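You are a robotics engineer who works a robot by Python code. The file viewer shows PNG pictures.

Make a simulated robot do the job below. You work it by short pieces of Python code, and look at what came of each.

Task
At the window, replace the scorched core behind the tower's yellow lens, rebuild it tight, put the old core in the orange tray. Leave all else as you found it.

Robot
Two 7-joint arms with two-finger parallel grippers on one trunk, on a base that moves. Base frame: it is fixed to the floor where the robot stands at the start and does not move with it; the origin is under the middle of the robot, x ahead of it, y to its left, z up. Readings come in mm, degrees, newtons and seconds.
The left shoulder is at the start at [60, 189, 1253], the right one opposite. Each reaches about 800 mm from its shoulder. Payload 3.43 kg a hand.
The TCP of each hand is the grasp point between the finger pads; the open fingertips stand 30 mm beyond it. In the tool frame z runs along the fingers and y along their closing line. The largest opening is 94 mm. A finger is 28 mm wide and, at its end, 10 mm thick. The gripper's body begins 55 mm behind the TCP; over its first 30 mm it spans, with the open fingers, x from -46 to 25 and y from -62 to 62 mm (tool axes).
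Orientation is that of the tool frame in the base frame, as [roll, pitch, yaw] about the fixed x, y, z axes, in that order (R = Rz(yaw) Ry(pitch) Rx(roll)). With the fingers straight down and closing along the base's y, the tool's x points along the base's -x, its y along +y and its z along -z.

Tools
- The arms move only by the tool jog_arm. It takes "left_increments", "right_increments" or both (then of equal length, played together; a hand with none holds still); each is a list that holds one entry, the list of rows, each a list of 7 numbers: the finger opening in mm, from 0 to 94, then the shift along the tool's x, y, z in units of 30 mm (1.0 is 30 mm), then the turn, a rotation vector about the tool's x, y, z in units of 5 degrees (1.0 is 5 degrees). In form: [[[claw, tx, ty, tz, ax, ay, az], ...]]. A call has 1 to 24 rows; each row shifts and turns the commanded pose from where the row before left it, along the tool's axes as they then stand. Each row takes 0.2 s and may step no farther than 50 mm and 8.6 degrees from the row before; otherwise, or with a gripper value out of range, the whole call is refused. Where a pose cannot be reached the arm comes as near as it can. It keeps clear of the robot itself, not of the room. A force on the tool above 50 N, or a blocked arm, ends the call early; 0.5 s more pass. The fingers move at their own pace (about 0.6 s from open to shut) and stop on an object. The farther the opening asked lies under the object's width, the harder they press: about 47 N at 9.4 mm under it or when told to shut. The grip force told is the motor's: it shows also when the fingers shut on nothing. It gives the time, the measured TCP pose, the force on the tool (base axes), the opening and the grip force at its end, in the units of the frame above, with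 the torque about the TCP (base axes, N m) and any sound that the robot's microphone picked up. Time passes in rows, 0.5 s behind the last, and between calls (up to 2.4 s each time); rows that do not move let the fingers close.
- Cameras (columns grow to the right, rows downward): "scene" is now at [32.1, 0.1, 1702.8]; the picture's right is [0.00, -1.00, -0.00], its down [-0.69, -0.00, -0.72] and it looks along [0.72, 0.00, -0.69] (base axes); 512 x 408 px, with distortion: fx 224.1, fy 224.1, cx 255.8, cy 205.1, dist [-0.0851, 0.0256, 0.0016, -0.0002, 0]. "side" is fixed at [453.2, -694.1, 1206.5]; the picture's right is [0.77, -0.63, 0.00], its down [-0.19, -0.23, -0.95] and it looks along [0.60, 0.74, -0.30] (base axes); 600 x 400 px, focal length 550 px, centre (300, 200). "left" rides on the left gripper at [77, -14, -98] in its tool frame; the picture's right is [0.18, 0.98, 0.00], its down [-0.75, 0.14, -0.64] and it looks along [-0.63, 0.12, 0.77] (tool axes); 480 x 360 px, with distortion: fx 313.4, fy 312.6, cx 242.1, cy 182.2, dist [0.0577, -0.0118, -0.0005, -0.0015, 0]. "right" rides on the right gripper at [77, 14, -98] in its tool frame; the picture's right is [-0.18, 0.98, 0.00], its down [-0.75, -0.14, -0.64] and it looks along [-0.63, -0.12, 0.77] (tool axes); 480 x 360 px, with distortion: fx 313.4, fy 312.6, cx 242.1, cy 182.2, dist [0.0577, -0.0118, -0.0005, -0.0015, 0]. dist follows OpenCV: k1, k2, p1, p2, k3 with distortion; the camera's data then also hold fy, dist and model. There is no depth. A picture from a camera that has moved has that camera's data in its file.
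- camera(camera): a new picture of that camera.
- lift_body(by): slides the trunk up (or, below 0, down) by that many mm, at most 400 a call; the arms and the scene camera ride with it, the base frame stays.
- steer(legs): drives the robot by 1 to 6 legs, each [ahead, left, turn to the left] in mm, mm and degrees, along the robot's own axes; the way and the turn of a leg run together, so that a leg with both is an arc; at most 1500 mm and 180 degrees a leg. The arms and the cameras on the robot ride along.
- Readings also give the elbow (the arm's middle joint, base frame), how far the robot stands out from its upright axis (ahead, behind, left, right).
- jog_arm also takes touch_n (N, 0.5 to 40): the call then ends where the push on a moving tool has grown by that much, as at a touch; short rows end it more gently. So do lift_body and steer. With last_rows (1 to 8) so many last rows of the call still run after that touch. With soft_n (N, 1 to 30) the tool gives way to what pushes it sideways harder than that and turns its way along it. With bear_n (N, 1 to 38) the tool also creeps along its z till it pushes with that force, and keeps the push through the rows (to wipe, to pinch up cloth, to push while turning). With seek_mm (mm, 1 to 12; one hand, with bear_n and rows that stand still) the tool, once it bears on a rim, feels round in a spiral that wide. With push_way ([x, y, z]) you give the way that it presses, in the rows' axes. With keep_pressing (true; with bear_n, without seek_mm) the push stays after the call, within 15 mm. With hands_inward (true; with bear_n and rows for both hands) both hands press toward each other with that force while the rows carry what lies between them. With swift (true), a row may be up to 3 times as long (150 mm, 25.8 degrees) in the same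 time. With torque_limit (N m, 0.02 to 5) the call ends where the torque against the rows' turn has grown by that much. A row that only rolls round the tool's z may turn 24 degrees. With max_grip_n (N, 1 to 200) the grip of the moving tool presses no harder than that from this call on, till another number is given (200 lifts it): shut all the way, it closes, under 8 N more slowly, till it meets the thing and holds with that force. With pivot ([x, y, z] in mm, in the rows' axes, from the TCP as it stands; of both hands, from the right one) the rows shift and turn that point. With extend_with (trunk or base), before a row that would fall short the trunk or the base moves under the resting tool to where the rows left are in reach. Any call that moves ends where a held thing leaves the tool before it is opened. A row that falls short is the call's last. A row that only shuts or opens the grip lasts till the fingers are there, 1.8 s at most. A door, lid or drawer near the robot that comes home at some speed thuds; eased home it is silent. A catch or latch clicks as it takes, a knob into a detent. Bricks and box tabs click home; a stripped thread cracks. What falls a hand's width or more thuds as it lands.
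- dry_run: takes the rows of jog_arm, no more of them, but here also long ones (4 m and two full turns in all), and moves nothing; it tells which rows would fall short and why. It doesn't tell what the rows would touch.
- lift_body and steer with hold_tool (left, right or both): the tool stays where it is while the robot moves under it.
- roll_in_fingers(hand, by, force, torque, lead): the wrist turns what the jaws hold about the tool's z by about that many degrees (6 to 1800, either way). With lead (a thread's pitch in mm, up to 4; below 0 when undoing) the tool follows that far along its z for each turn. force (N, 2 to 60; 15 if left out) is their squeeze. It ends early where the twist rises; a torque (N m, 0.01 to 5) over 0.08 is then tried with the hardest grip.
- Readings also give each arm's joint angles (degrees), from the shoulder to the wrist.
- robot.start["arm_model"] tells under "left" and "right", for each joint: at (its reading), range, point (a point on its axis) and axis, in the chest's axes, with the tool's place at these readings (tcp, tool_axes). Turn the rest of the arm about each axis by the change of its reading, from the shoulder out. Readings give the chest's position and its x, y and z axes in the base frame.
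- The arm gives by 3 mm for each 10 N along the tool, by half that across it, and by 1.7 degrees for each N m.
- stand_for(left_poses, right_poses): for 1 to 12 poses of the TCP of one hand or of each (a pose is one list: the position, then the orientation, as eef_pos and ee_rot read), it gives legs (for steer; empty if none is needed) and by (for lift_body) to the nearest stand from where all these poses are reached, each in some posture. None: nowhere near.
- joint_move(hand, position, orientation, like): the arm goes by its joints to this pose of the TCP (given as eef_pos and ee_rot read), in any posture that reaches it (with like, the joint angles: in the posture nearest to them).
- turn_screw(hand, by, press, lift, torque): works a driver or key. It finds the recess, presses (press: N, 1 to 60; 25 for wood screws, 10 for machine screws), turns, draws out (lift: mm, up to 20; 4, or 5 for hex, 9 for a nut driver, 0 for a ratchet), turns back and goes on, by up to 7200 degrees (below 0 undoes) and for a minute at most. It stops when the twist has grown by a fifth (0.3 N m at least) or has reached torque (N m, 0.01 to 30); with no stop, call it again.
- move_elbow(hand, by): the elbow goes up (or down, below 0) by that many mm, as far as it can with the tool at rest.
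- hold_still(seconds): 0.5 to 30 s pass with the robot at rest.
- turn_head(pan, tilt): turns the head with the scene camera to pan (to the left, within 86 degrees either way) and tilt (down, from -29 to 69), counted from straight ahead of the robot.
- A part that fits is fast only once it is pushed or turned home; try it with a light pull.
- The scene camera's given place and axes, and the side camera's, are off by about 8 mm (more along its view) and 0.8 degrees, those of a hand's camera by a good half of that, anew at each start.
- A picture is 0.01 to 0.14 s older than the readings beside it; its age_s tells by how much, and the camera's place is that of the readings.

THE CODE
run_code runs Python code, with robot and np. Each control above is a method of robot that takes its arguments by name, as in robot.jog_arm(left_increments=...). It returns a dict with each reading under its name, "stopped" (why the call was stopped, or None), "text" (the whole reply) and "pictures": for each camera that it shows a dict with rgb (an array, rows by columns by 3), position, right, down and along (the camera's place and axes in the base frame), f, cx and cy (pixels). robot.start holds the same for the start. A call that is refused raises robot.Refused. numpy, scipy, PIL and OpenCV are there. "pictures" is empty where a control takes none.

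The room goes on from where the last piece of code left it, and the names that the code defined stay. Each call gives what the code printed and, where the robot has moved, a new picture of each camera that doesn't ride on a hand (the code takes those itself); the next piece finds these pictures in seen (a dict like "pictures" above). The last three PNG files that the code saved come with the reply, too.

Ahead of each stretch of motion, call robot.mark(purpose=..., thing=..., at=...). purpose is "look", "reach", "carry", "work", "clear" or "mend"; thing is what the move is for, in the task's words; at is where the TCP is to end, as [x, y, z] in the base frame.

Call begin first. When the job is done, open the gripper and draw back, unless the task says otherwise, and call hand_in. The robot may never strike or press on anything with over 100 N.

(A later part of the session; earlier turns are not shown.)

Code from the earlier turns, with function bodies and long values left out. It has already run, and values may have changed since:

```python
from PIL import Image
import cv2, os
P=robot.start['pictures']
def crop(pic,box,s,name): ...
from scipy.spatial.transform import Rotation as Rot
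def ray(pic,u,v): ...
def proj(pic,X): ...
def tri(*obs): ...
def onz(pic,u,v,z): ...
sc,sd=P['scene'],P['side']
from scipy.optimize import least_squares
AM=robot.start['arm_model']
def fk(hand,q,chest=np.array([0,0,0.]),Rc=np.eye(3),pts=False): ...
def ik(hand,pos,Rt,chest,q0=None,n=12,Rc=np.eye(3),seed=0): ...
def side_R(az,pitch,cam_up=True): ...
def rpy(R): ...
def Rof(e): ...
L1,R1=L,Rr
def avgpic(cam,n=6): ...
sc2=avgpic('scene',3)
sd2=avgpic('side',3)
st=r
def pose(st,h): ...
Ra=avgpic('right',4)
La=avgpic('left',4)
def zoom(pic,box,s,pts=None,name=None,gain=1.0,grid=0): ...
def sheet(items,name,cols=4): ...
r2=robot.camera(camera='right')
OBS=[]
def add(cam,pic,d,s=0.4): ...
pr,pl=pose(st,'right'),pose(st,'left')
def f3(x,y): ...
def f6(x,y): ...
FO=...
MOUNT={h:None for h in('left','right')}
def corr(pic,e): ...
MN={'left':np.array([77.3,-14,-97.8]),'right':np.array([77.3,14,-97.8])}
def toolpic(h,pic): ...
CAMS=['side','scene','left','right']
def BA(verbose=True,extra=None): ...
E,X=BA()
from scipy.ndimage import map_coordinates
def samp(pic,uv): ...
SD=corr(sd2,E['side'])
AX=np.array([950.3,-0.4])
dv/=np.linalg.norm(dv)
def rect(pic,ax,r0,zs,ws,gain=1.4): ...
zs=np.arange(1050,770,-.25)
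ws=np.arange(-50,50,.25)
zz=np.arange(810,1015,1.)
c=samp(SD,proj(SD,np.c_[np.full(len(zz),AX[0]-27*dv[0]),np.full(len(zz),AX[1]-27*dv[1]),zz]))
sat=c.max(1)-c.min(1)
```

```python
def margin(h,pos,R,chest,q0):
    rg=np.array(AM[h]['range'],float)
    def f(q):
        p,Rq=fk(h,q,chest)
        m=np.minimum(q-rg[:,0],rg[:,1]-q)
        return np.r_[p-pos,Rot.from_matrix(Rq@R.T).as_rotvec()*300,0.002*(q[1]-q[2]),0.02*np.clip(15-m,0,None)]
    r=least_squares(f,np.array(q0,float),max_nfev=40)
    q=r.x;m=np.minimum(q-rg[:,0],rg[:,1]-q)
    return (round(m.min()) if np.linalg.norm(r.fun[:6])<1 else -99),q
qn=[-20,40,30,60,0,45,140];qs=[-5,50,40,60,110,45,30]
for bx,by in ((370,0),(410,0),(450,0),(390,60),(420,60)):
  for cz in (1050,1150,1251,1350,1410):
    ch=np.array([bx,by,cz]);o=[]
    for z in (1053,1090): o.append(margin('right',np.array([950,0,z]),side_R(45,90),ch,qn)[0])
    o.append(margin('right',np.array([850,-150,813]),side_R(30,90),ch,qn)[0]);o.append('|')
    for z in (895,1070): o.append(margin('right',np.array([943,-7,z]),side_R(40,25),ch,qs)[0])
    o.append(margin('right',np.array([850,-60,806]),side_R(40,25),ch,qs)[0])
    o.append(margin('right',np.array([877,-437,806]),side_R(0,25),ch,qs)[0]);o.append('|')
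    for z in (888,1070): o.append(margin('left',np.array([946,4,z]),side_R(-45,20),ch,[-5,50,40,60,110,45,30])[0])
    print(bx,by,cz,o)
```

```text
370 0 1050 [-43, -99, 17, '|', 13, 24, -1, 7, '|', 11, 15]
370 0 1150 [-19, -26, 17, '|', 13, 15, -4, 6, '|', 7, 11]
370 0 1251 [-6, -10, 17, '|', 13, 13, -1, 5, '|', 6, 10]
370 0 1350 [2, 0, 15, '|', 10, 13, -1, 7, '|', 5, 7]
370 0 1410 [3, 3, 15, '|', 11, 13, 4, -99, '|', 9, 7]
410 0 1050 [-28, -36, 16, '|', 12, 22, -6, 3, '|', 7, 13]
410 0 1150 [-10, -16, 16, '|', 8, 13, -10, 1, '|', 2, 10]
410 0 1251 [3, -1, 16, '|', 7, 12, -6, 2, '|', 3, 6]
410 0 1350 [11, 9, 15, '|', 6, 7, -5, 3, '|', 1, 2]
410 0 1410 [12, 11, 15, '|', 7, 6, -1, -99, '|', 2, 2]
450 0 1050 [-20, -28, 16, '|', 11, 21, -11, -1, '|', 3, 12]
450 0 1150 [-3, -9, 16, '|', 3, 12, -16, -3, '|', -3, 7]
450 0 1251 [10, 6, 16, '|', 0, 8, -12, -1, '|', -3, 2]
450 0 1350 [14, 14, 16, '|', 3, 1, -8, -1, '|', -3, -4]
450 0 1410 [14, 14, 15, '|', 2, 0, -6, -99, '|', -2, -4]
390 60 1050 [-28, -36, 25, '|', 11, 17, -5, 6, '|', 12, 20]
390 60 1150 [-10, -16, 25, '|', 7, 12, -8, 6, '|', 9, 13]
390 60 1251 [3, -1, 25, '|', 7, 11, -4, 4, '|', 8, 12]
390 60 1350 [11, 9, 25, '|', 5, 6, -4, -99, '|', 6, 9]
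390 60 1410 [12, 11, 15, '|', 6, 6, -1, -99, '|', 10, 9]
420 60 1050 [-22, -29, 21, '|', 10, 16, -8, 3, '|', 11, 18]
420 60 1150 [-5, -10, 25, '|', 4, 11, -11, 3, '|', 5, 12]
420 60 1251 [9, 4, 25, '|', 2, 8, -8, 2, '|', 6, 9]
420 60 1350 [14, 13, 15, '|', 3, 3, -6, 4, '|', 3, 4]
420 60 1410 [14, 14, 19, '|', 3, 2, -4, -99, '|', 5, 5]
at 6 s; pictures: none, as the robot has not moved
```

```python
def tcp_for(c,az,p,d):
    R=side_R(az,p);return np.array(c,float)-d*R[:,2],R
for bx,by in ((390,60),(400,70),(410,70),(400,100),(420,50)):
  for cz in (1251,1290):
    ch=np.array([bx,by,cz]);o=[]
    for z in (1053,1085): o.append(margin('right',np.array([950,0,z]),side_R(45,90),ch,qn)[0])
    o.append('|')
    for z in (896,1070): o.append(margin('right',*tcp_for([950,0,z],32,32,15),ch,qs)[0])
    o.append(margin('right',*tcp_for([880,-90,803],25,32,15),ch,qs)[0])
    for az in (0,-10): o.append(margin('right',*tcp_for([885,-437,803],az,32,15),ch,qs)[0])
    o.append('|')
    for z in (888,1070): o.append(margin('left',*tcp_for([950,0,z],-52,20,5),ch,qs)[0])
    o.append(margin('left',*tcp_for([950,110,1070],-52,20,5),ch,qs)[0])
    o.append(margin('left',np.array([880,-90,825]),side_R(180,90),ch,[-30,60,40,40,0,30,0])[0])
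    print(bx,by,cz,o)
S2c=corr(sc2,E['scene'])
print('core top',onz(S2c,351.8,231.6,810),'W2',onz(S2c,335.9,237,801),'G2b',onz(S2c,367.3,216,790.3))
for n,(u,v) in dict(t1=(117.5,185.7),t2=(132,196),t3=(169.5,191),t4=(151.5,180.3)).items(): print(n,onz(SD,u,v,804))
for n,(u,v) in dict(edge=(250,385),edge2=(100,260),sheetL=(352,260),sheetR=(526,378)).items(): print(n,onz(SD,u,v,780))
```

```text
390 60 1251 [3, 0, '|', 14, 14, 2, 11, 14, '|', 6, 10, 1, -1]
390 60 1290 [7, 4, '|', 14, 13, 5, 11, 14, '|', 5, 9, 0, -99]
400 70 1251 [6, 2, '|', 12, 13, 1, 10, 14, '|', 6, 10, 1, 1]
400 70 1290 [9, 6, '|', 12, 13, 3, 10, 13, '|', 5, 9, 0, -99]
410 70 1251 [7, 4, '|', 10, 13, -1, 9, 13, '|', 6, 10, 1, 6]
410 70 1290 [11, 8, '|', 10, 12, 2, 9, 13, '|', 4, 8, -1, -99]
400 100 1251 [7, 3, '|', 11, 13, 1, 10, 14, '|', 8, 12, 4, -99]
400 100 1290 [10, 7, '|', 11, 12, 4, 10, 14, '|', 7, 12, 2, -99]
420 50 1251 [8, 5, '|', 9, 13, -3, 9, 12, '|', 4, 7, -2, 12]
420 50 1290 [11, 9, '|', 9, 12, 0, 8, 11, '|', 2, 5, -3, 10]
core top [ 902.8 -436.3  810. ] W2 [ 880.4 -359.9  801. ] G2b [1002.3 -547.6  790.3]
t1 [968.6 701.8 804. ]
t2 [961.  588.6 804. ]
t3 [1054.2  569.9  804. ]
t4 [1062.4  695.4  804. ]
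edge [ 779.5 -201.3  780. ]
edge2 [773.1 302.5 780. ]
sheetL [1152.4   -3.4  780. ]
sheetR [1064.4 -413.4  780. ]
at 6 s; pictures: none, as the robot has not moved
```

```python
from scipy.spatial.transform import Slerp
CMD={};GR={'left':94.,'right':94.}
def sync(r,hands=('left','right')):
    for h in hands: CMD[h]=pose(r,h)
def dense(start,wps,blend=25):
    P_=[start[0]]+[np.array(w[0],float) for w in wps];Rs=[start[1]]
    for w in wps: Rs.append(w[1] if len(w)>1 and w[1] is not None else Rs[-1])
    pts=[];
    def ip(i,t): return P_[i]+(P_[i+1]-P_[i])*t, Rs[i]@Rot.from_rotvec(Rot.from_matrix(Rs[i].T@Rs[i+1]).as_rotvec()*t).as_matrix()
    n=len(wps);Ls=[max(np.linalg.norm(P_[i+1]-P_[i]),1e-6) for i in range(n)]
    bl=[0]+[min((wps[i][2] if len(wps[i])>2 else blend),.45*Ls[i],.45*Ls[i+1]) for i in range(n-1)]+[0]
    for i in range(n):
        t0,t1=bl[i]/Ls[i],1-bl[i+1]/Ls[i]
        for t in np.linspace(t0,t1,60): pts.append(ip(i,t))
        if i<n-1 and bl[i+1]>0:
            a,Ra_=ip(i,t1);b,Rb=ip(i+1,bl[i+1]/Ls[i+1])
            w=Rot.from_matrix(Ra_.T@Rb).as_rotvec()
            for t in np.linspace(0,1,22)[1:-1]:
                pts.append(((1-t)**2*a+2*t*(1-t)*P_[i+1]+t*t*b,Ra_@Rot.from_rotvec(w*t).as_matrix()))
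    return pts
def plan(h,wps,grip=None,v=35,w=8.0,n=None,ease=2.0,blend=25,gspan=(0,1)):
    pts=dense(CMD[h],wps,blend)
    c=[0]
    for a,b in zip(pts[:-1],pts[1:]):
        c.append(c[-1]+max(np.linalg.norm(b[0]-a[0])/v,np.degrees(Rot.from_matrix(a[1].T@b[1]).magnitude())/w,1e-9))
    c=np.array(c)
    if n is None: n=max(1,int(np.ceil(c[-1]+ease)))
    k=np.arange(n)+.5;vel=np.minimum(1,np.minimum(k,n-k)/max(ease,1e-6));s=np.cumsum(vel)/vel.sum()*c[-1]
    out=[]
    for si in s:
        i=min(max(np.searchsorted(c,si)-1,0),len(pts)-2);t=np.clip((si-c[i])/(c[i+1]-c[i]),0,1)
        a,b=pts[i],pts[i+1]
        out.append((a[0]+(b[0]-a[0])*t,a[1]@Rot.from_rotvec(Rot.from_matrix(a[1].T@b[1]).as_rotvec()*t).as_matrix()))
    g1=GR[h] if grip is None else grip
    return [(p,R,GR[h]+(g1-GR[h])*(1 if (i+1)/n>gspan[0] else 0)) for i,(p,R) in enumerate(out)]
def rows(h,seq,start=None):
    p,R=start or CMD[h];o=[]
    for q,Rq,g in seq:
        o.append([float(g)]+list(map(float,R.T@(q-p)/30))+list(map(float,np.degrees(Rot.from_matrix(R.T@Rq).as_rotvec())/5)));p,R=q,Rq
    return o
def pad(seq,n): return seq+[seq[-1]]*(n-len(seq))
def still(h,n,g=None): return [(CMD[h][0],CMD[h][1],GR[h] if g is None else g)]*n
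def show(r,hands=('left','right')):
    print('t',r['t'],'stopped',r['stopped'],'chest',r['chest position'],{k:v for k,v in r.items() if 'sound' in k or 'mean' in k or 'heard' in k})
    for h in hands:
        p,R=pose(r,h)
        print(h,p,'d',p-CMD[h][0],'dR',np.round(np.degrees(Rot.from_matrix(R@CMD[h][1].T).as_rotvec()),2).tolist(),'F',r[h+'_contact_force'],'T',r[h+'_wrist_torque'],'w',r[h+'_gripper_width'],r[h+'_finger_force'],'q',r[h+'_joint angles'])
def args(left,right):
    n=max(len(s) for s in(left,right) if s);kw={}
    for h,s in(('left',left),('right',right)):
        if s: kw[h+'_increments']=[rows(h,pad(s,n))]
    return kw
def dry(left=None,right=None): print(len(left or []),len(right or []),robot.dry_run(**args(left,right))['text'])
def go(left=None,right=None,quiet=False,**kw):
    global last
    r=robot.jog_arm(**args(left,right),**kw);last=r
    for h,s in(('left',left),('right',right)):
        if s: CMD[h]=(s[-1][0],s[-1][1]);GR[h]=s[-1][2]
    if not quiet: show(r,[h for h,s in(('left',left),('right',right)) if s])
    if r['stopped']: print('STOPPED',r['stopped'])
    return r
robot.mark(purpose="reach",thing="signal tower",at=[781,-101,1095])
r=robot.steer(legs=[[40,80,0]]);sync(r);print(r['text'])
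Rn=side_R(45,90)
sr=plan('right',[([950,0,1090],Rn)],grip=44)
pL,RL=tcp_for([950,0,888],-52,20,5)
sl=plan('left',[(pL-110*RL[:,2]+[0,0,-15],RL)])
dry(sl,sr)
```

```text
t: 8.1
left_eef_pos: [789.8, 236.2, 1110.9]
left_ee_rot: [179.9, -0.1, 179.9]
left_contact_force: [0.7, 0.0, 0.6]
left_wrist_torque: [0.0, 0.0, -0.01]
left_gripper_width: 94.3
left_finger_force: 0.0
left_joint angles: [-5.8, 12.0, 20.0, 114.9, 0.0, 33.1, 5.8]
left_elbow: [612.2, 258.4, 1526.7]
right_eef_pos: [779.3, -98.0, 1094.7]
right_ee_rot: [180.0, -0.1, 179.9]
right_contact_force: [-0.5, -0.3, -0.2]
right_wrist_torque: [0.0, -0.05, 0.02]
right_gripper_width: 94.0
right_finger_force: 0.1
right_joint angles: [-1.7, 15.5, 15.6, 121.1, 0.0, 27.8, 1.7]
right_elbow: [620.1, -102.3, 1524.8]
trunk travel left (down, up): [-825.0, 165.0]
robot x, y, heading: [409.6, 81.7, -0.3]
stands out: [429.0, 246.0, 261.0, 256.0]
chest position: [409.3, 80.9, 1252.6]
chest axes: [[1.0, -0.0015, -0.0015], [0.0015, 1.0, -0.0003], [0.0015, 0.0003, 1.0]]
head pan, tilt: [0.0, 51.9]
20 19 left hand would fall short: row 16, 17, 19 (row 16: joint 3, 6 at its end (1 is at the shoulder); short by 6.0 mm and 3.0 degrees; another posture of the arm reaches the last pose; with extend_with the robot looks for a place from which the rows are in reach)
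at 8 s; pictures: scene, side
```

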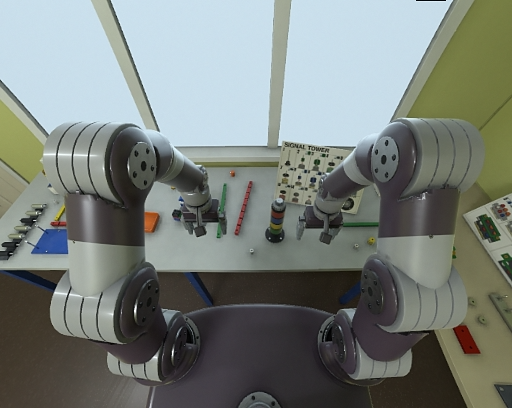

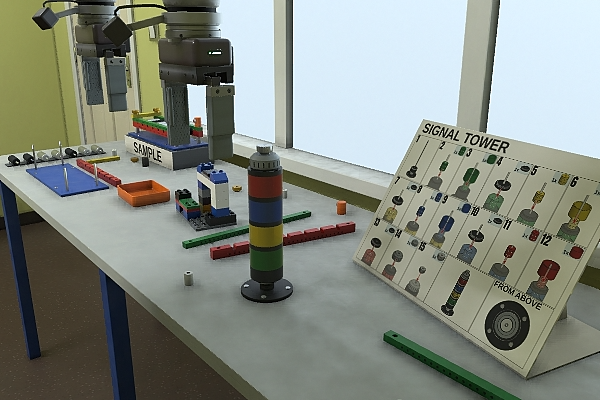

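```python
Rb=avgpic('right',3);Lb=avgpic('left',3);sc3=avgpic('scene',3);sd3=avgpic('side',2);st3=r
robot.mark(purpose="reach",thing="tower's top nut",at=[950,0,1053])
sr=plan('right',[([950,0,1083],Rn)],grip=44,gspan=(.4,1))
r=go(right=sr)
Rc=avgpic('right',3);sd4=avgpic('side',3);st4=r
print(Rc['position'],CMD['right'][0]+CMD['right'][1]@MN['right'])
zoom(Rc,(0,0,480,360),3,None,'a.png');zoom(sd4,(200,60,330,200),8,None,'b.png',gain=1.3,grid=10)
Image.fromarray(np.hstack([Lb['rgb'],Rb['rgb']])).resize((1920,720),Image.LANCZOS).save('c.png')
```

```text
t 13.1 stopped None chest [409.6, 80.7, 1252.6] {}
right [ 949.9   -1.2 1085.7] d [-0.1 -1.2  2.7] dR [-0.07, 0.21, -0.1] F [-1.0, 0.1, 0.6] T [-0.01, -0.03, -0.01] w 43.8 0.0 q [-12.7, 46.4, 5.2, 77.5, -0.2, 51.0, 147.7]
[1013.    43.9 1181.8] [1014.6   44.8 1180.8]
at 13 s; pictures: scene, side, a.png, b.png, c.png
```

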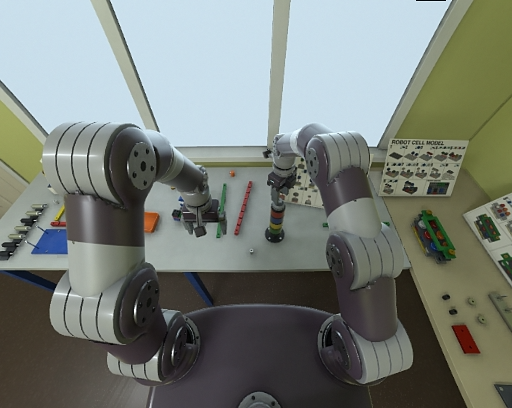

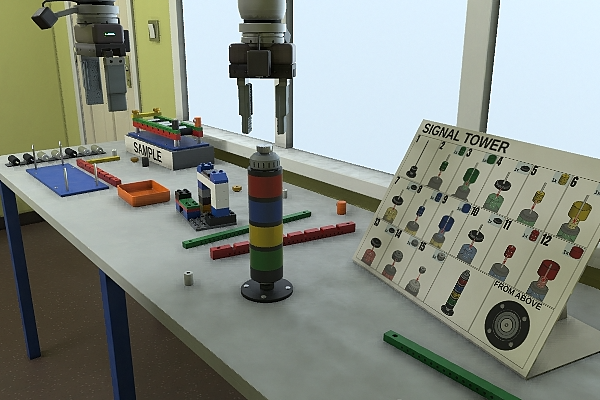

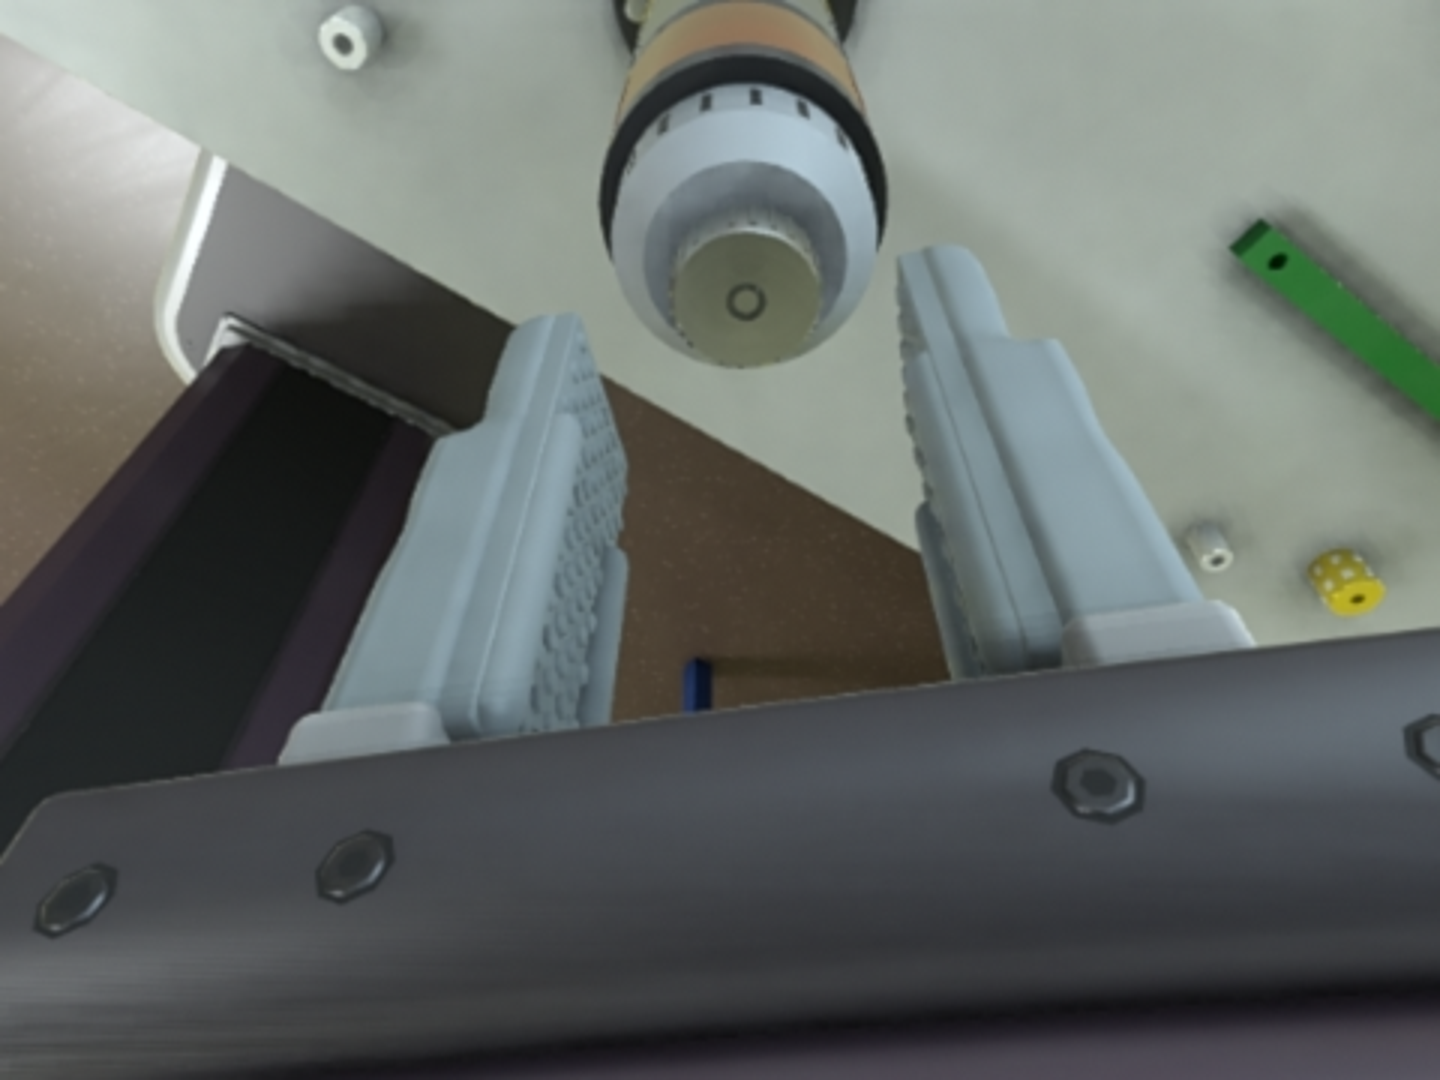

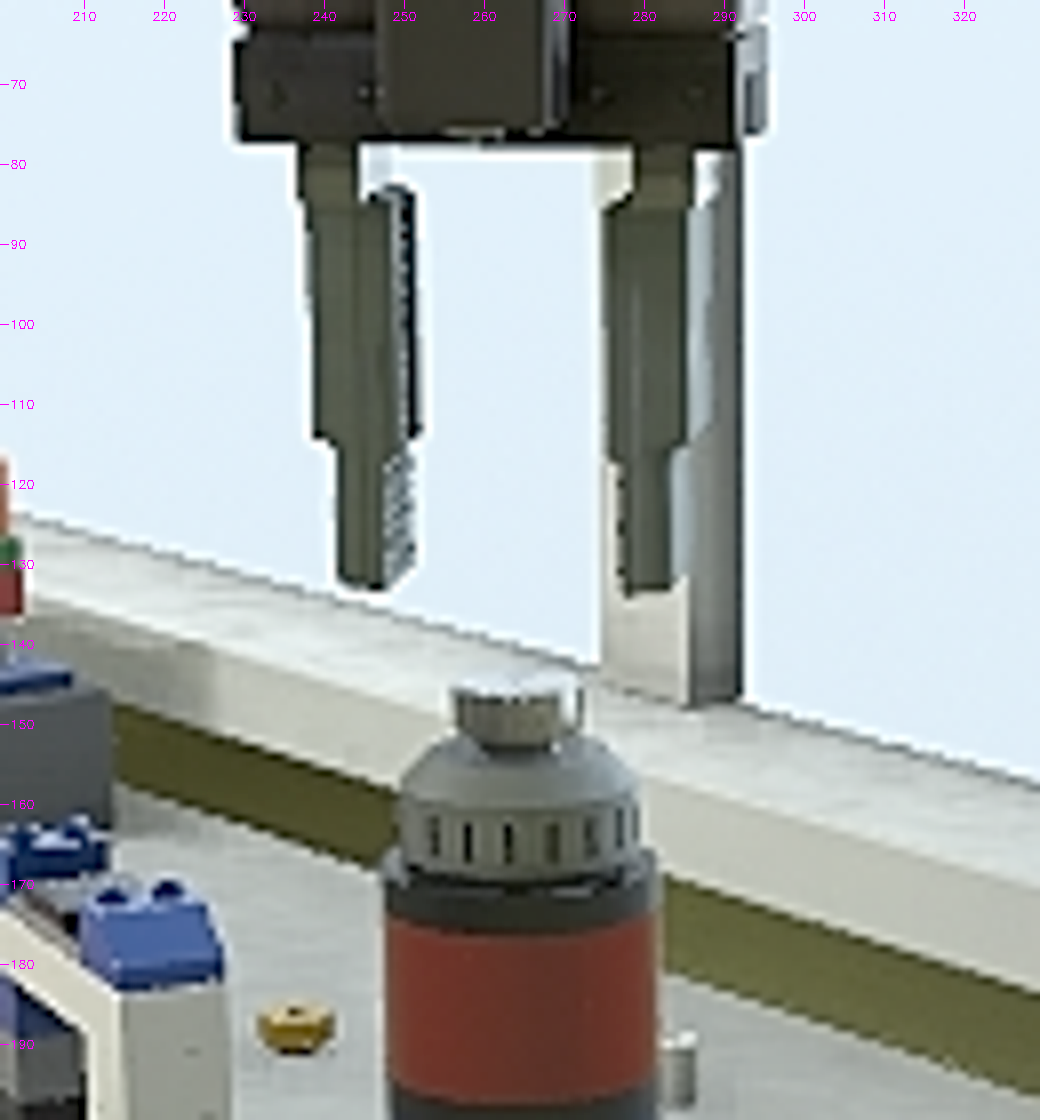

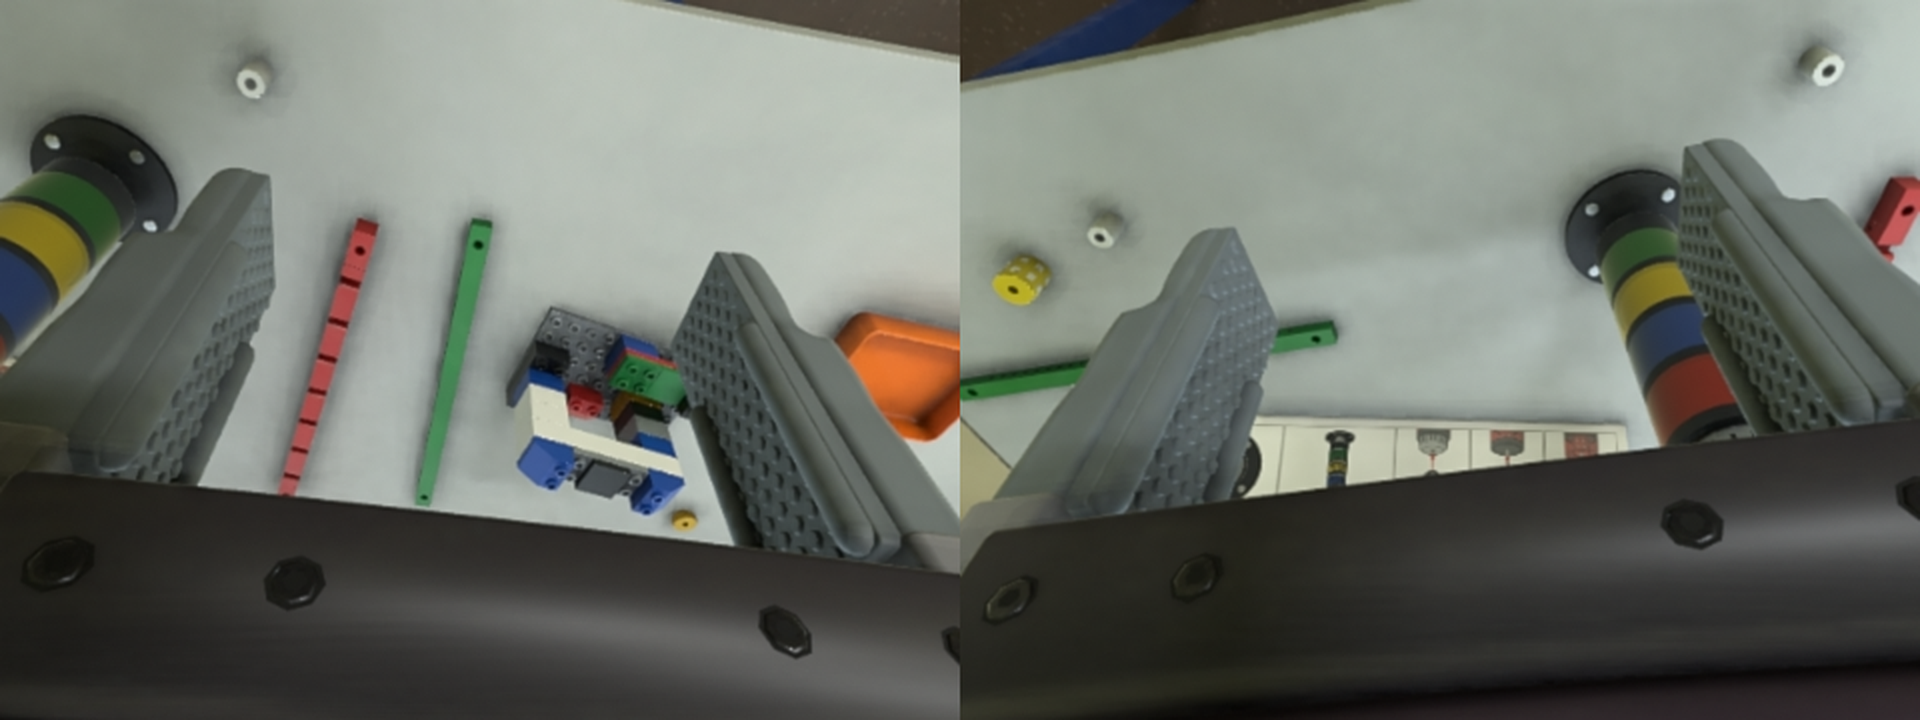

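```python
def blob(pic,u,v,rad=3.5,dark=True):
    g=pic['rgb'].astype(float).mean(2)
    for _ in range(4):
        ys,xs=np.mgrid[int(v)-8:int(v)+9,int(u)-8:int(u)+9];ys=np.clip(ys,0,g.shape[0]-1);xs=np.clip(xs,0,g.shape[1]-1)
        d=np.hypot(xs-u,ys-v);a=g[ys,xs]*(1 if dark else -1)
        ring=np.median(a[(d>rad-.7)&(d<rad+.7)]);w=np.clip(ring-a-0.25*(ring-a[d<rad].min()),0,None)*(d<rad)
        u,v=(w*xs).sum()/w.sum(),(w*ys).sum()/w.sum()
    return round(u,2),round(v,2)
def f2(x,y): return ((x+.5)/2-.5,(y+.5)/2-.5)
d={k:blob(Lb,*f2(*p),rad) for k,p,rad in (('W1',(251,84),4.5),('R1',(359,250),4),('G1',(478,244),4),('G1b',(424,497),3),('brass',(685,524),2.5))}
d.update({k:blob(Lb,*f2(*p),5,False) for k,p in (('S2',(52,142)),('S1',(137,157)),('S4',(150,226)))});print(d);add('left',Lb,d)
d={k:blob(Rb,*f2(p[0]-960,p[1]),rad) for k,p,rad in (('W1',(1826,71),4.5),('W2',(1099,236),4.5),('core',(1013,290),4.5),('G2',(1316,339),4),('R1',(1906,210),4),('G2b',(972,393),4))}
d.update({k:blob(Rb,*f2(p[0]-960,p[1]),5,False) for k,p in (('S2',(1591,209)),('S1',(1668,195)),('S3',(1594,271)))});print(d);add('right',Rb,d)
d={k:blob(Rc,*f3(*p),rad) for k,p,rad in (('W1',(343,43),5.5),('W2',(1217,560),3.5),('core',(1357,599),4),('G2',(1277,261),4.5))}
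d['nut']=f3(745.5,301);print(d);add('right',Rc,d)
add('side',sd2,dict(brass=(236.3,186)))
def extra(X): return [(X['W1'][2]-X['W2'][2])/.2,(X['G1'][2]-X['G2b'][2])/.2,(X['G1'][2]-X['G1b'][2])/.2,(X['S1'][2]-X['S3'][2])/.2]+list((X['nut'][:2]-(X['S1'][:2]+X['S3'][:2])/2)/.5)
E,X=BA(extra=extra)
Tc=corr(toolpic('right',Rc),E['right'])
o,rr=ray(Tc,*f3(745.5,301))
for z in (48,50,52,54): print(z,o+rr*(z-o[2])/rr[2])
print('tips',proj(Tc,[[13.8,-24,30.2],[13.8,24,30.2],[-13.8,-24,30.2]])*3+1)
zoom(Rc,(215,65,285,130),14,None,'a.png',grid=5);
```

```text
{'W1': (np.float64(124.88), np.float64(41.55)), 'R1': (np.float64(179.52), np.float64(124.9)), 'G1': (np.float64(238.7), np.float64(122.04)), 'G1b': (np.float64(211.68), np.float64(248.24)), 'brass': (np.float64(342.25), np.float64(261.68)), 'S2': (np.float64(26.01), np.float64(70.99)), 'S1': (np.float64(68.38), np.float64(78.26)), 'S4': (np.float64(74.7), np.float64(112.77))}
{'W1': (np.float64(433.91), np.float64(35.0)), 'W2': (np.float64(69.39), np.float64(118.47)), 'core': (np.float64(26.09), np.float64(144.52)), 'G2': (np.float64(177.5), np.float64(169.13)), 'R1': (np.float64(473.41), np.float64(104.88)), 'G2b': (np.float64(5.8), np.float64(195.89)), 'S2': (np.float64(314.99), np.float64(104.4)), 'S1': (np.float64(353.95), np.float64(97.3)), 'S3': (np.float64(316.76), np.float64(135.33))}
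{'W1': (np.float64(113.88), np.float64(14.29)), 'W2': (np.float64(405.34), np.float64(186.51)), 'core': (np.float64(452.12), np.float64(199.23)), 'G2': (np.float64(425.39), np.float64(86.82)), 'nut': (248.16666666666666, 100.0)}
cost 15.184935293488788 n 205 finger [13.5 47.9 30. ]
side [3.95, -4.8, 0.4, 0.02, -0.18, -0.19]
scene [-1.3, 1.26, 2.1, -0.96, -0.14, -0.03]
left [-1.04, -0.5, 6.86, 0.01, -0.24, 0.02]
right [-2.82, 3.31, 7.06, -0.51, -0.05, 0.04]
G1 [942.3 257.3 793.4] [1.  1.2 1.7]
G1b [1241.   253.5  793.4] [2.2 1.7 1.7]
G2 [ 994.5 -247.6  793.3] [0.8 0.9 1.7]
G2b [ 998.  -546.2  793.4] [1.6 2.3 1.7]
Or [1325.7  216.5  811.8] [4.  3.4 2.9]
R1 [958.3 173.5 801.6] [0.9 0.9 1.7]
R1b [1251.5  117.1  801.4] [3.4 3.  2.7]
S1 [923.5  24.5 789.1] [0.7 0.7 1.6]
S2 [924.  -26.6 789.1] [0.7 0.7 1.6]
S3 [974.5 -26.1 789.1] [0.8 0.7 1.6]
W1 [856.6 104.7 803.4] [0.6 0.7 1.5]
W2 [ 877.3 -359.3  803.4] [0.9 1.3 1.5]
brass [1231.3  532.2  795.5] [3.5 3.6 2.7]
core [ 902.9 -436.8  808.6] [1.1 1.9 2. ]
nut [ 948.9   -0.7 1033.8] [0.6 0.6 1.2]
fingers res [-0.7 -0.6  0.2 -0.3  0.1  0.2 -0.2  0.6 -0.  -0.  -0.5  0.3  0.7 -0.4  0.2  0.   0.9 -0.5  0.1  0.4  0.1  0.5  0.2 -0.4]
48 [ 2.3 -0.1 48. ]
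50 [ 1.3 -0.2 50. ]
52 [ 0.4 -0.4 52. ]
54 [-0.6 -0.5 54. ]
tips [[568.7 312.1]
 [906.1 251.8]
 [619.2 466.7]]
at 13 s; pictures: a.png
```

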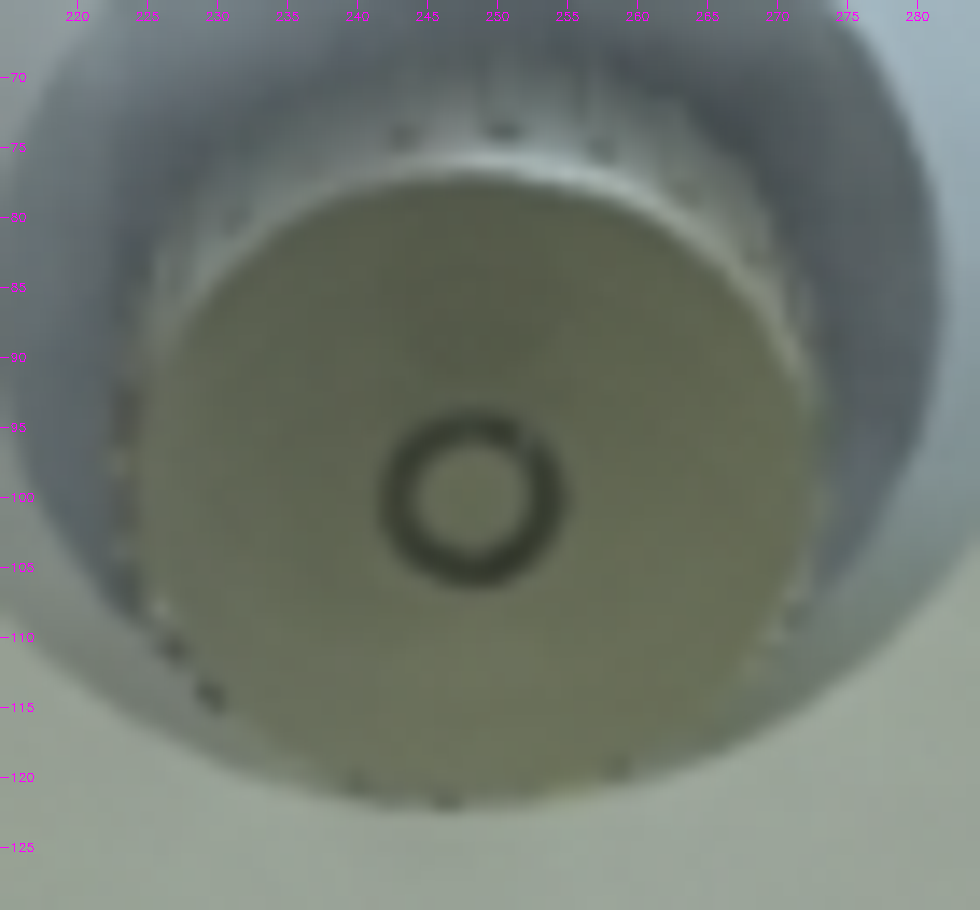

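```python
p0,R0=CMD['right']
pn=p0+R0@np.array([1.0,-0.2,28.8])
r=go(right=plan('right',[(pn,R0)],grip=36,v=12,ease=1.5))
Rd=avgpic('right',2);sd5=avgpic('side',3)
zoom(Rd,(150,50,350,200),5,None,'a.png',grid=10);zoom(sd5,(235,110,295,180),12,None,'b.png',gain=1.3,grid=5);
Tc=corr(toolpic('right',Rd),E['right']);print(proj(Tc,[[0,0,21.5]]))
```

```text
t 14.2 stopped None chest [409.8, 80.7, 1252.6] {}
right [ 948.9    1.1 1053.8] d [-1.7  0.3 -0.4] dR [-0.21, 0.35, 0.1] F [-0.3, -0.1, -0.3] T [0.01, -0.02, 0.0] w 35.8 0.1 q [-12.8, 49.0, 6.7, 76.9, -0.2, 47.7, 147.8]
[[250.2 132.9]]
at 14 s; pictures: scene, side, a.png, b.png
```

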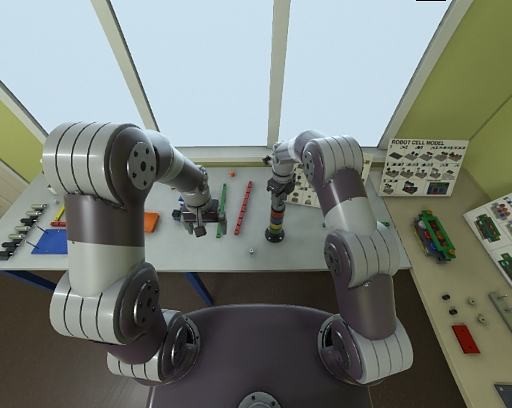

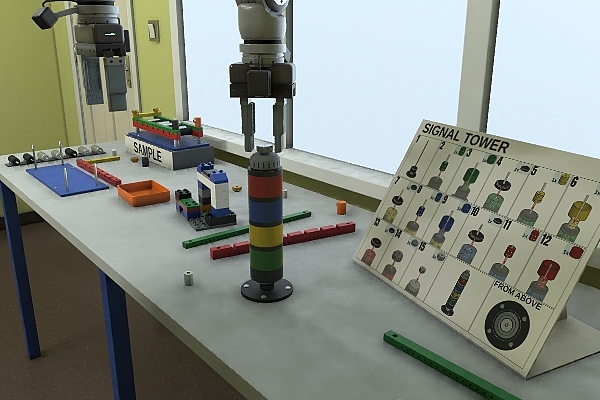

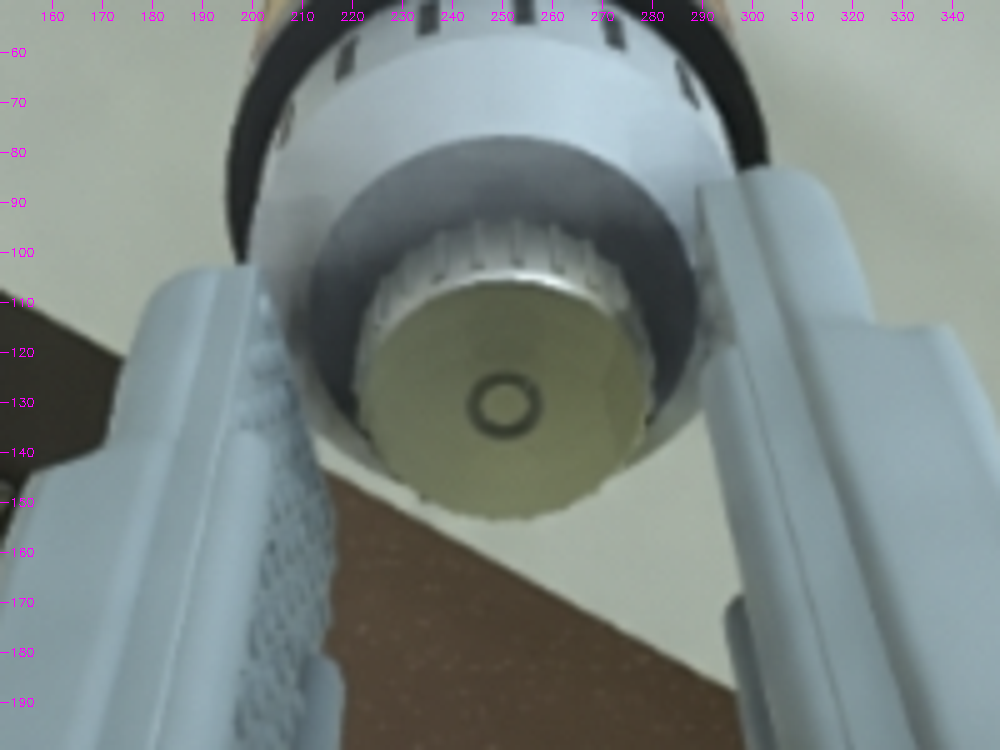

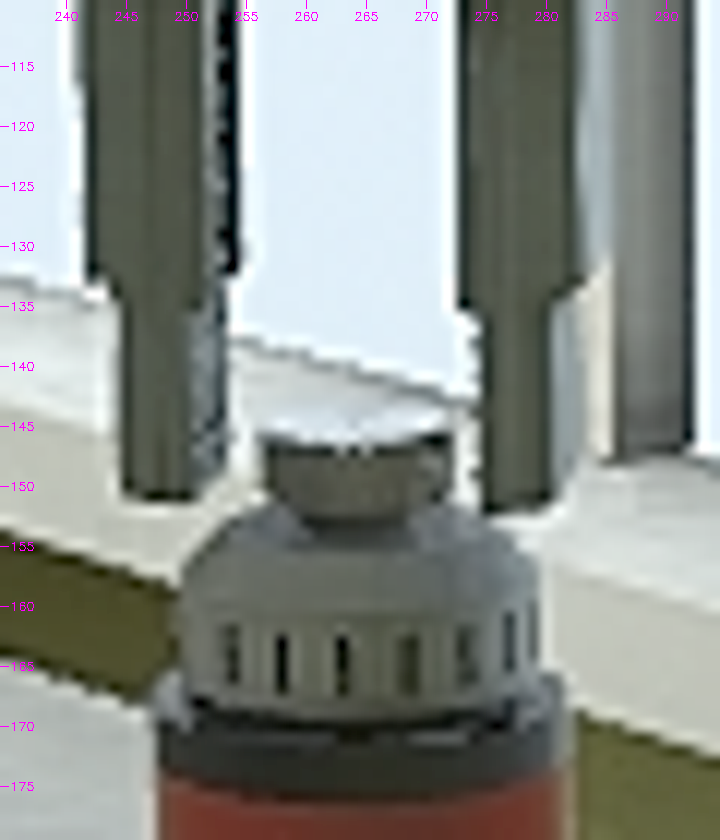

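```python
robot.mark(purpose="work",thing="tower's top nut",at=[950,0,1056])
p0,R0=CMD['right']
pn=p0+R0@np.array([0.8,0,0])
r=go(right=[(pn,R0,15)]*5,max_grip_n=25)
Re=avgpic('right',2)
r=robot.roll_in_fingers(hand='right',by=-360,force=25,torque=1.0,lead=-1.0);last=r
print(r['text'])
Rf=avgpic('right',2);sd6=avgpic('side',3)
Image.fromarray(np.hstack([zoom(Re,(190,70,310,180),6,grid=10),zoom(Rf,(190,70,310,180),6,grid=10)])).save('a.png');zoom(sd6,(235,110,295,180),12,None,'b.png',gain=1.3,grid=5);
```

```text
t 16.0 stopped None chest [409.6, 80.5, 1252.6] {'left_mean force': [-0.14, -0.01, -0.16], 'right_mean force': [-0.76, -0.69, 0.0]}
right [ 948.6    0.1 1054.5] d [-2.5 -1.3  0.3] dR [0.14, 0.0, 0.1] F [-1.6, -0.8, -0.5] T [-0.02, -0.02, -0.01] w 24.0 22.6 q [-12.7, 48.9, 6.7, 77.0, 0.2, 47.3, 147.4]
t: 38.0
left_eef_pos: [791.8, 236.3, 1110.2]
left_ee_rot: [179.9, -0.1, 179.9]
left_contact_force: [0.1, 0.1, 0.2]
left_mean force: [-0.21, -0.19, 0.28]
left_wrist_torque: [0.01, -0.01, -0.01]
left_gripper_width: 94.3
left_finger_force: 0.0
left_joint angles: [-5.8, 12.0, 20.0, 114.9, 0.0, 33.1, 5.9]
left_elbow: [615.2, 253.0, 1526.4]
right_eef_pos: [949.3, 1.4, 1055.1]
right_ee_rot: [-179.7, 0.3, -135.5]
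right_contact_force: [0.3, -0.8, 0.6]
right_mean force: [0.1, -0.24, -0.17]
right_wrist_torque: [0.01, 0.02, 0.03]
right_gripper_width: 38.1
right_finger_force: 0.1
right_joint angles: [-12.8, 45.9, 12.6, 73.3, -0.1, 47.8, -31.8]
right_elbow: [726.5, -48.4, 1416.4]
trunk travel left (down, up): [-825.0, 165.0]
robot x, y, heading: [409.5, 81.5, -0.3]
stands out: [595.0, 246.0, 261.0, 267.0]
chest position: [409.7, 80.7, 1252.6]
chest axes: [[1.0, -0.0016, -0.0019], [0.0016, 1.0, -0.0002], [0.0019, 0.0002, 1.0]]
head pan, tilt: [0.0, 51.9]
fingers rolled: -360.0
strokes: 3
at 38 s; pictures: scene, side, a.png, b.png
```

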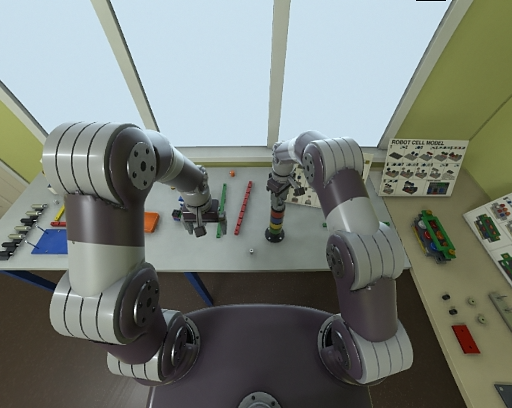

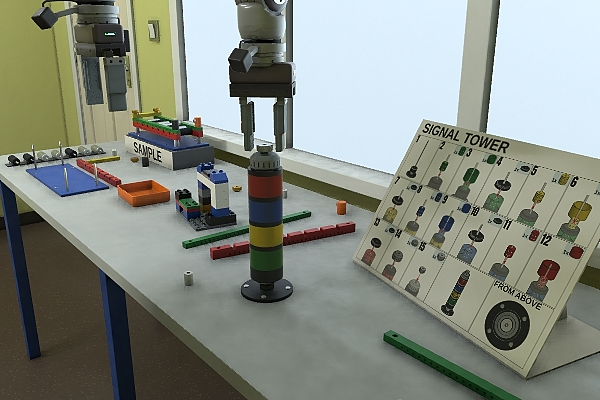

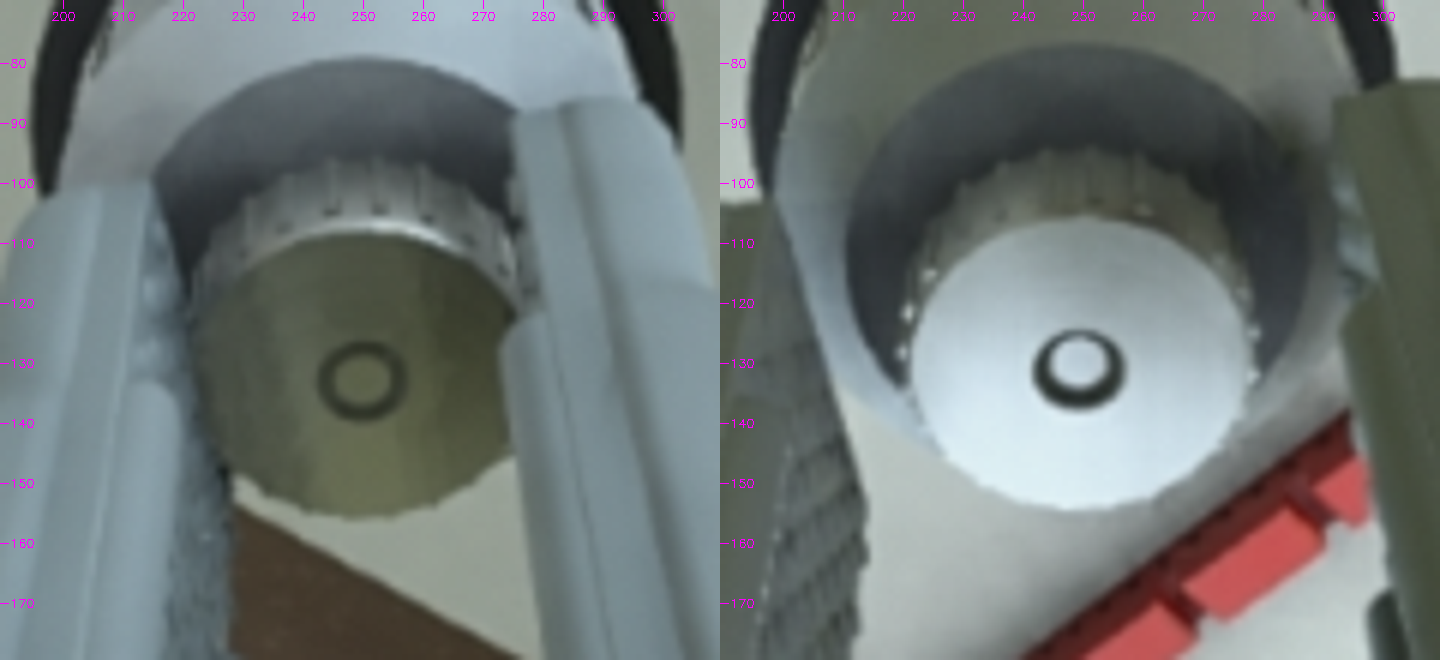

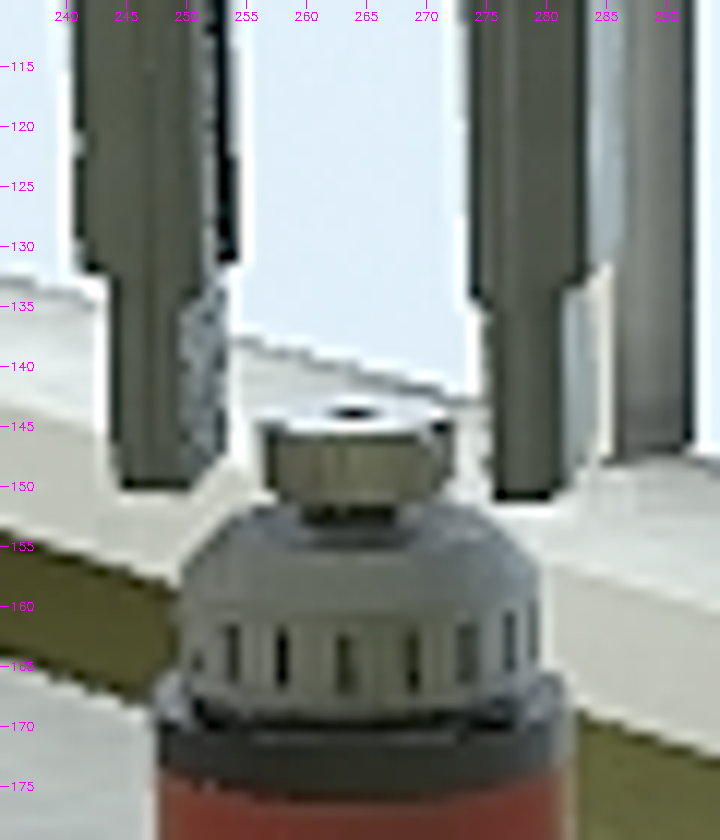

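```python
r=robot.roll_in_fingers(hand='right',by=-1800,force=15,lead=-1.0);last=r
print(r['text'])
Rg=avgpic('right',2);sd7=avgpic('side',3)
Image.fromarray(np.hstack([zoom(Rg,(190,70,310,180),7,grid=10),zoom(sd7,(235,110,295,180),11,gain=1.3,grid=5)])).save('a.png')
```

```text
t: 109.0
left_eef_pos: [791.8, 236.3, 1110.2]
left_ee_rot: [179.9, -0.1, 179.9]
left_contact_force: [0.7, -0.8, -0.6]
left_mean force: [-0.1, 0.21, 0.38]
left_wrist_torque: [-0.03, 0.03, 0.0]
left_gripper_width: 94.3
left_finger_force: 0.1
left_joint angles: [-5.8, 12.0, 20.0, 114.9, 0.0, 33.1, 5.9]
left_elbow: [615.2, 253.0, 1526.4]
right_eef_pos: [949.8, 1.5, 1059.2]
right_ee_rot: [-179.9, 0.1, -14.6]
right_contact_force: [0.4, 0.3, -0.2]
right_mean force: [0.0, -0.26, -0.46]
right_wrist_torque: [0.02, -0.01, 0.02]
right_gripper_width: 38.1
right_finger_force: 0.0
right_joint angles: [-12.7, 42.4, 20.0, 67.6, 0.1, 49.9, -152.9]
right_elbow: [723.9, -49.4, 1414.4]
trunk travel left (down, up): [-825.0, 165.0]
robot x, y, heading: [409.5, 81.5, -0.3]
stands out: [642.0, 246.0, 261.0, 267.0]
chest position: [409.7, 80.7, 1252.6]
chest axes: [[1.0, -0.0016, -0.0019], [0.0016, 1.0, -0.0002], [0.0019, 0.0002, 1.0]]
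head pan, tilt: [0.0, 51.9]
fingers rolled: -1020.0
strokes: 7
at 109 s; pictures: scene, side, a.png
```

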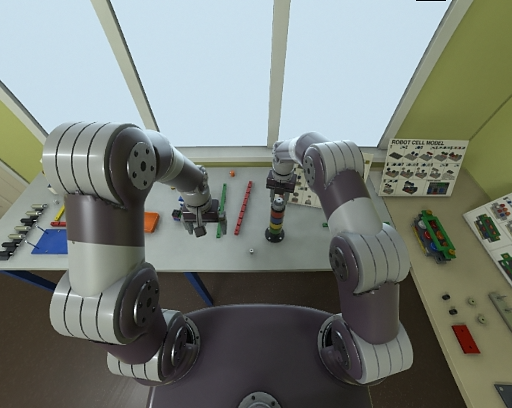

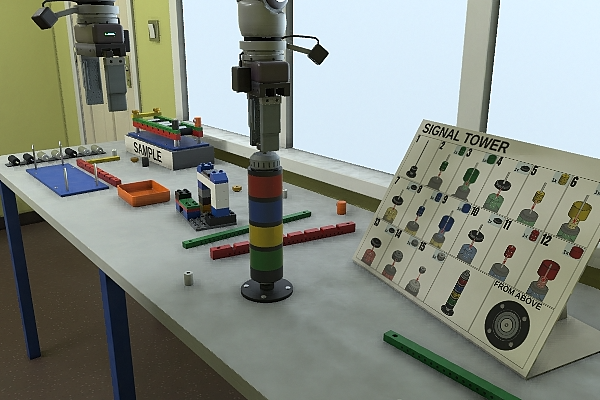

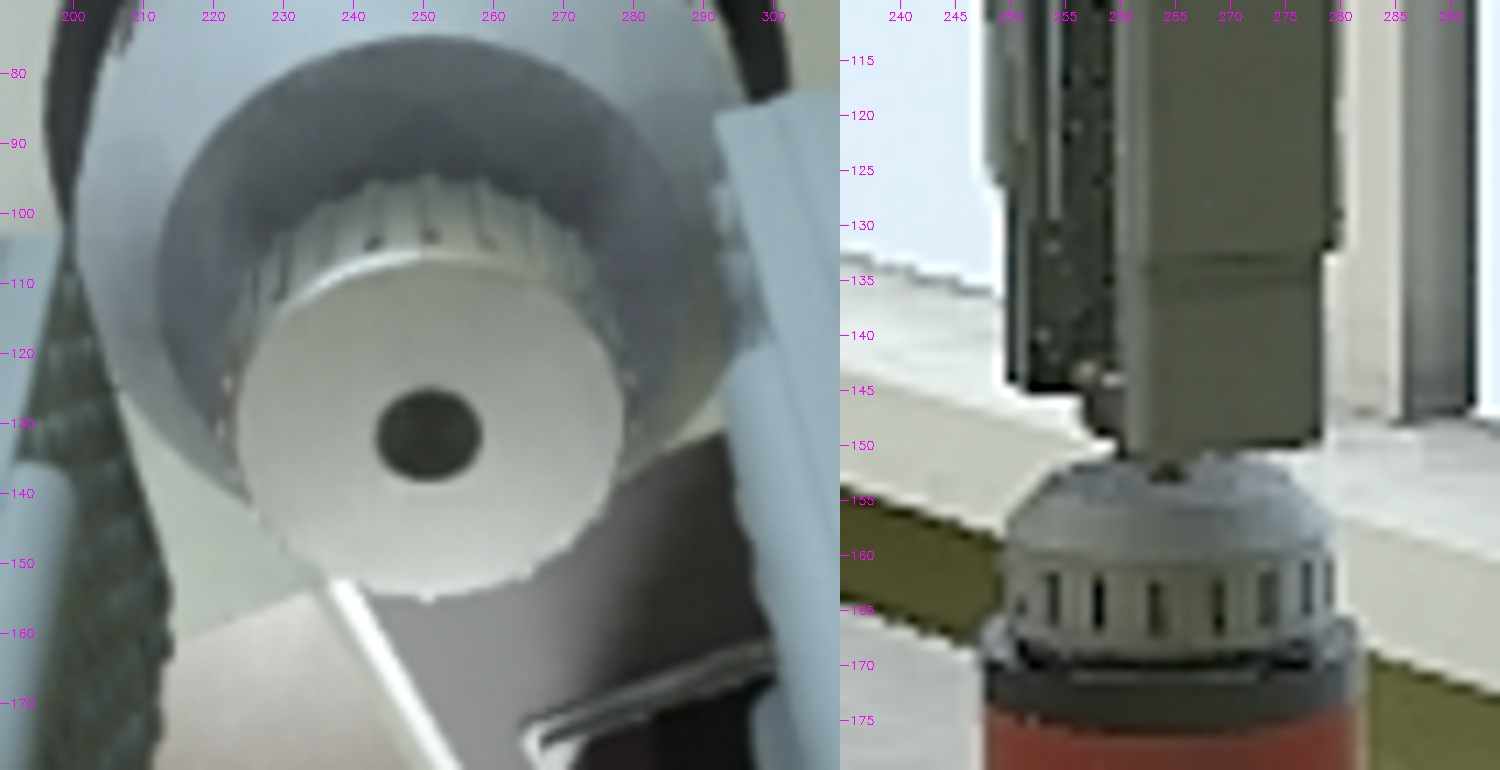

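```python
r=robot.roll_in_fingers(hand='right',by=-1800,force=15,lead=-1.0);last=r
def brief(r): print('\n'.join(l for l in r['text'].split('\n') if not l.startswith(('left_','trunk','robot x','stands','chest a','head','right_elbow'))))
brief(r)
Rg=avgpic('right',2);sd7=avgpic('side',3)
Image.fromarray(np.hstack([zoom(Rg,(190,70,310,180),7,grid=10),zoom(sd7,(235,110,295,180),11,gain=1.3,grid=5)])).save('a.png')
```

```text
t: 137.9
right_eef_pos: [950.6, -0.0, 1066.6]
right_ee_rot: [-179.9, 0.2, -14.4]
right_contact_force: [-0.2, 0.1, -1.0]
right_wrist_torque: [0.0, -0.02, -0.01]
right_gripper_width: 23.8
right_finger_force: 13.0
right_joint angles: [-12.6, 41.3, 20.6, 67.2, 0.1, 50.9, -153.1]
chest position: [409.7, 80.7, 1252.6]
fingers rolled: -360.0
strokes: 3
stopped: it has come off its thread and is still held
at 138 s; pictures: scene, side, a.png
```

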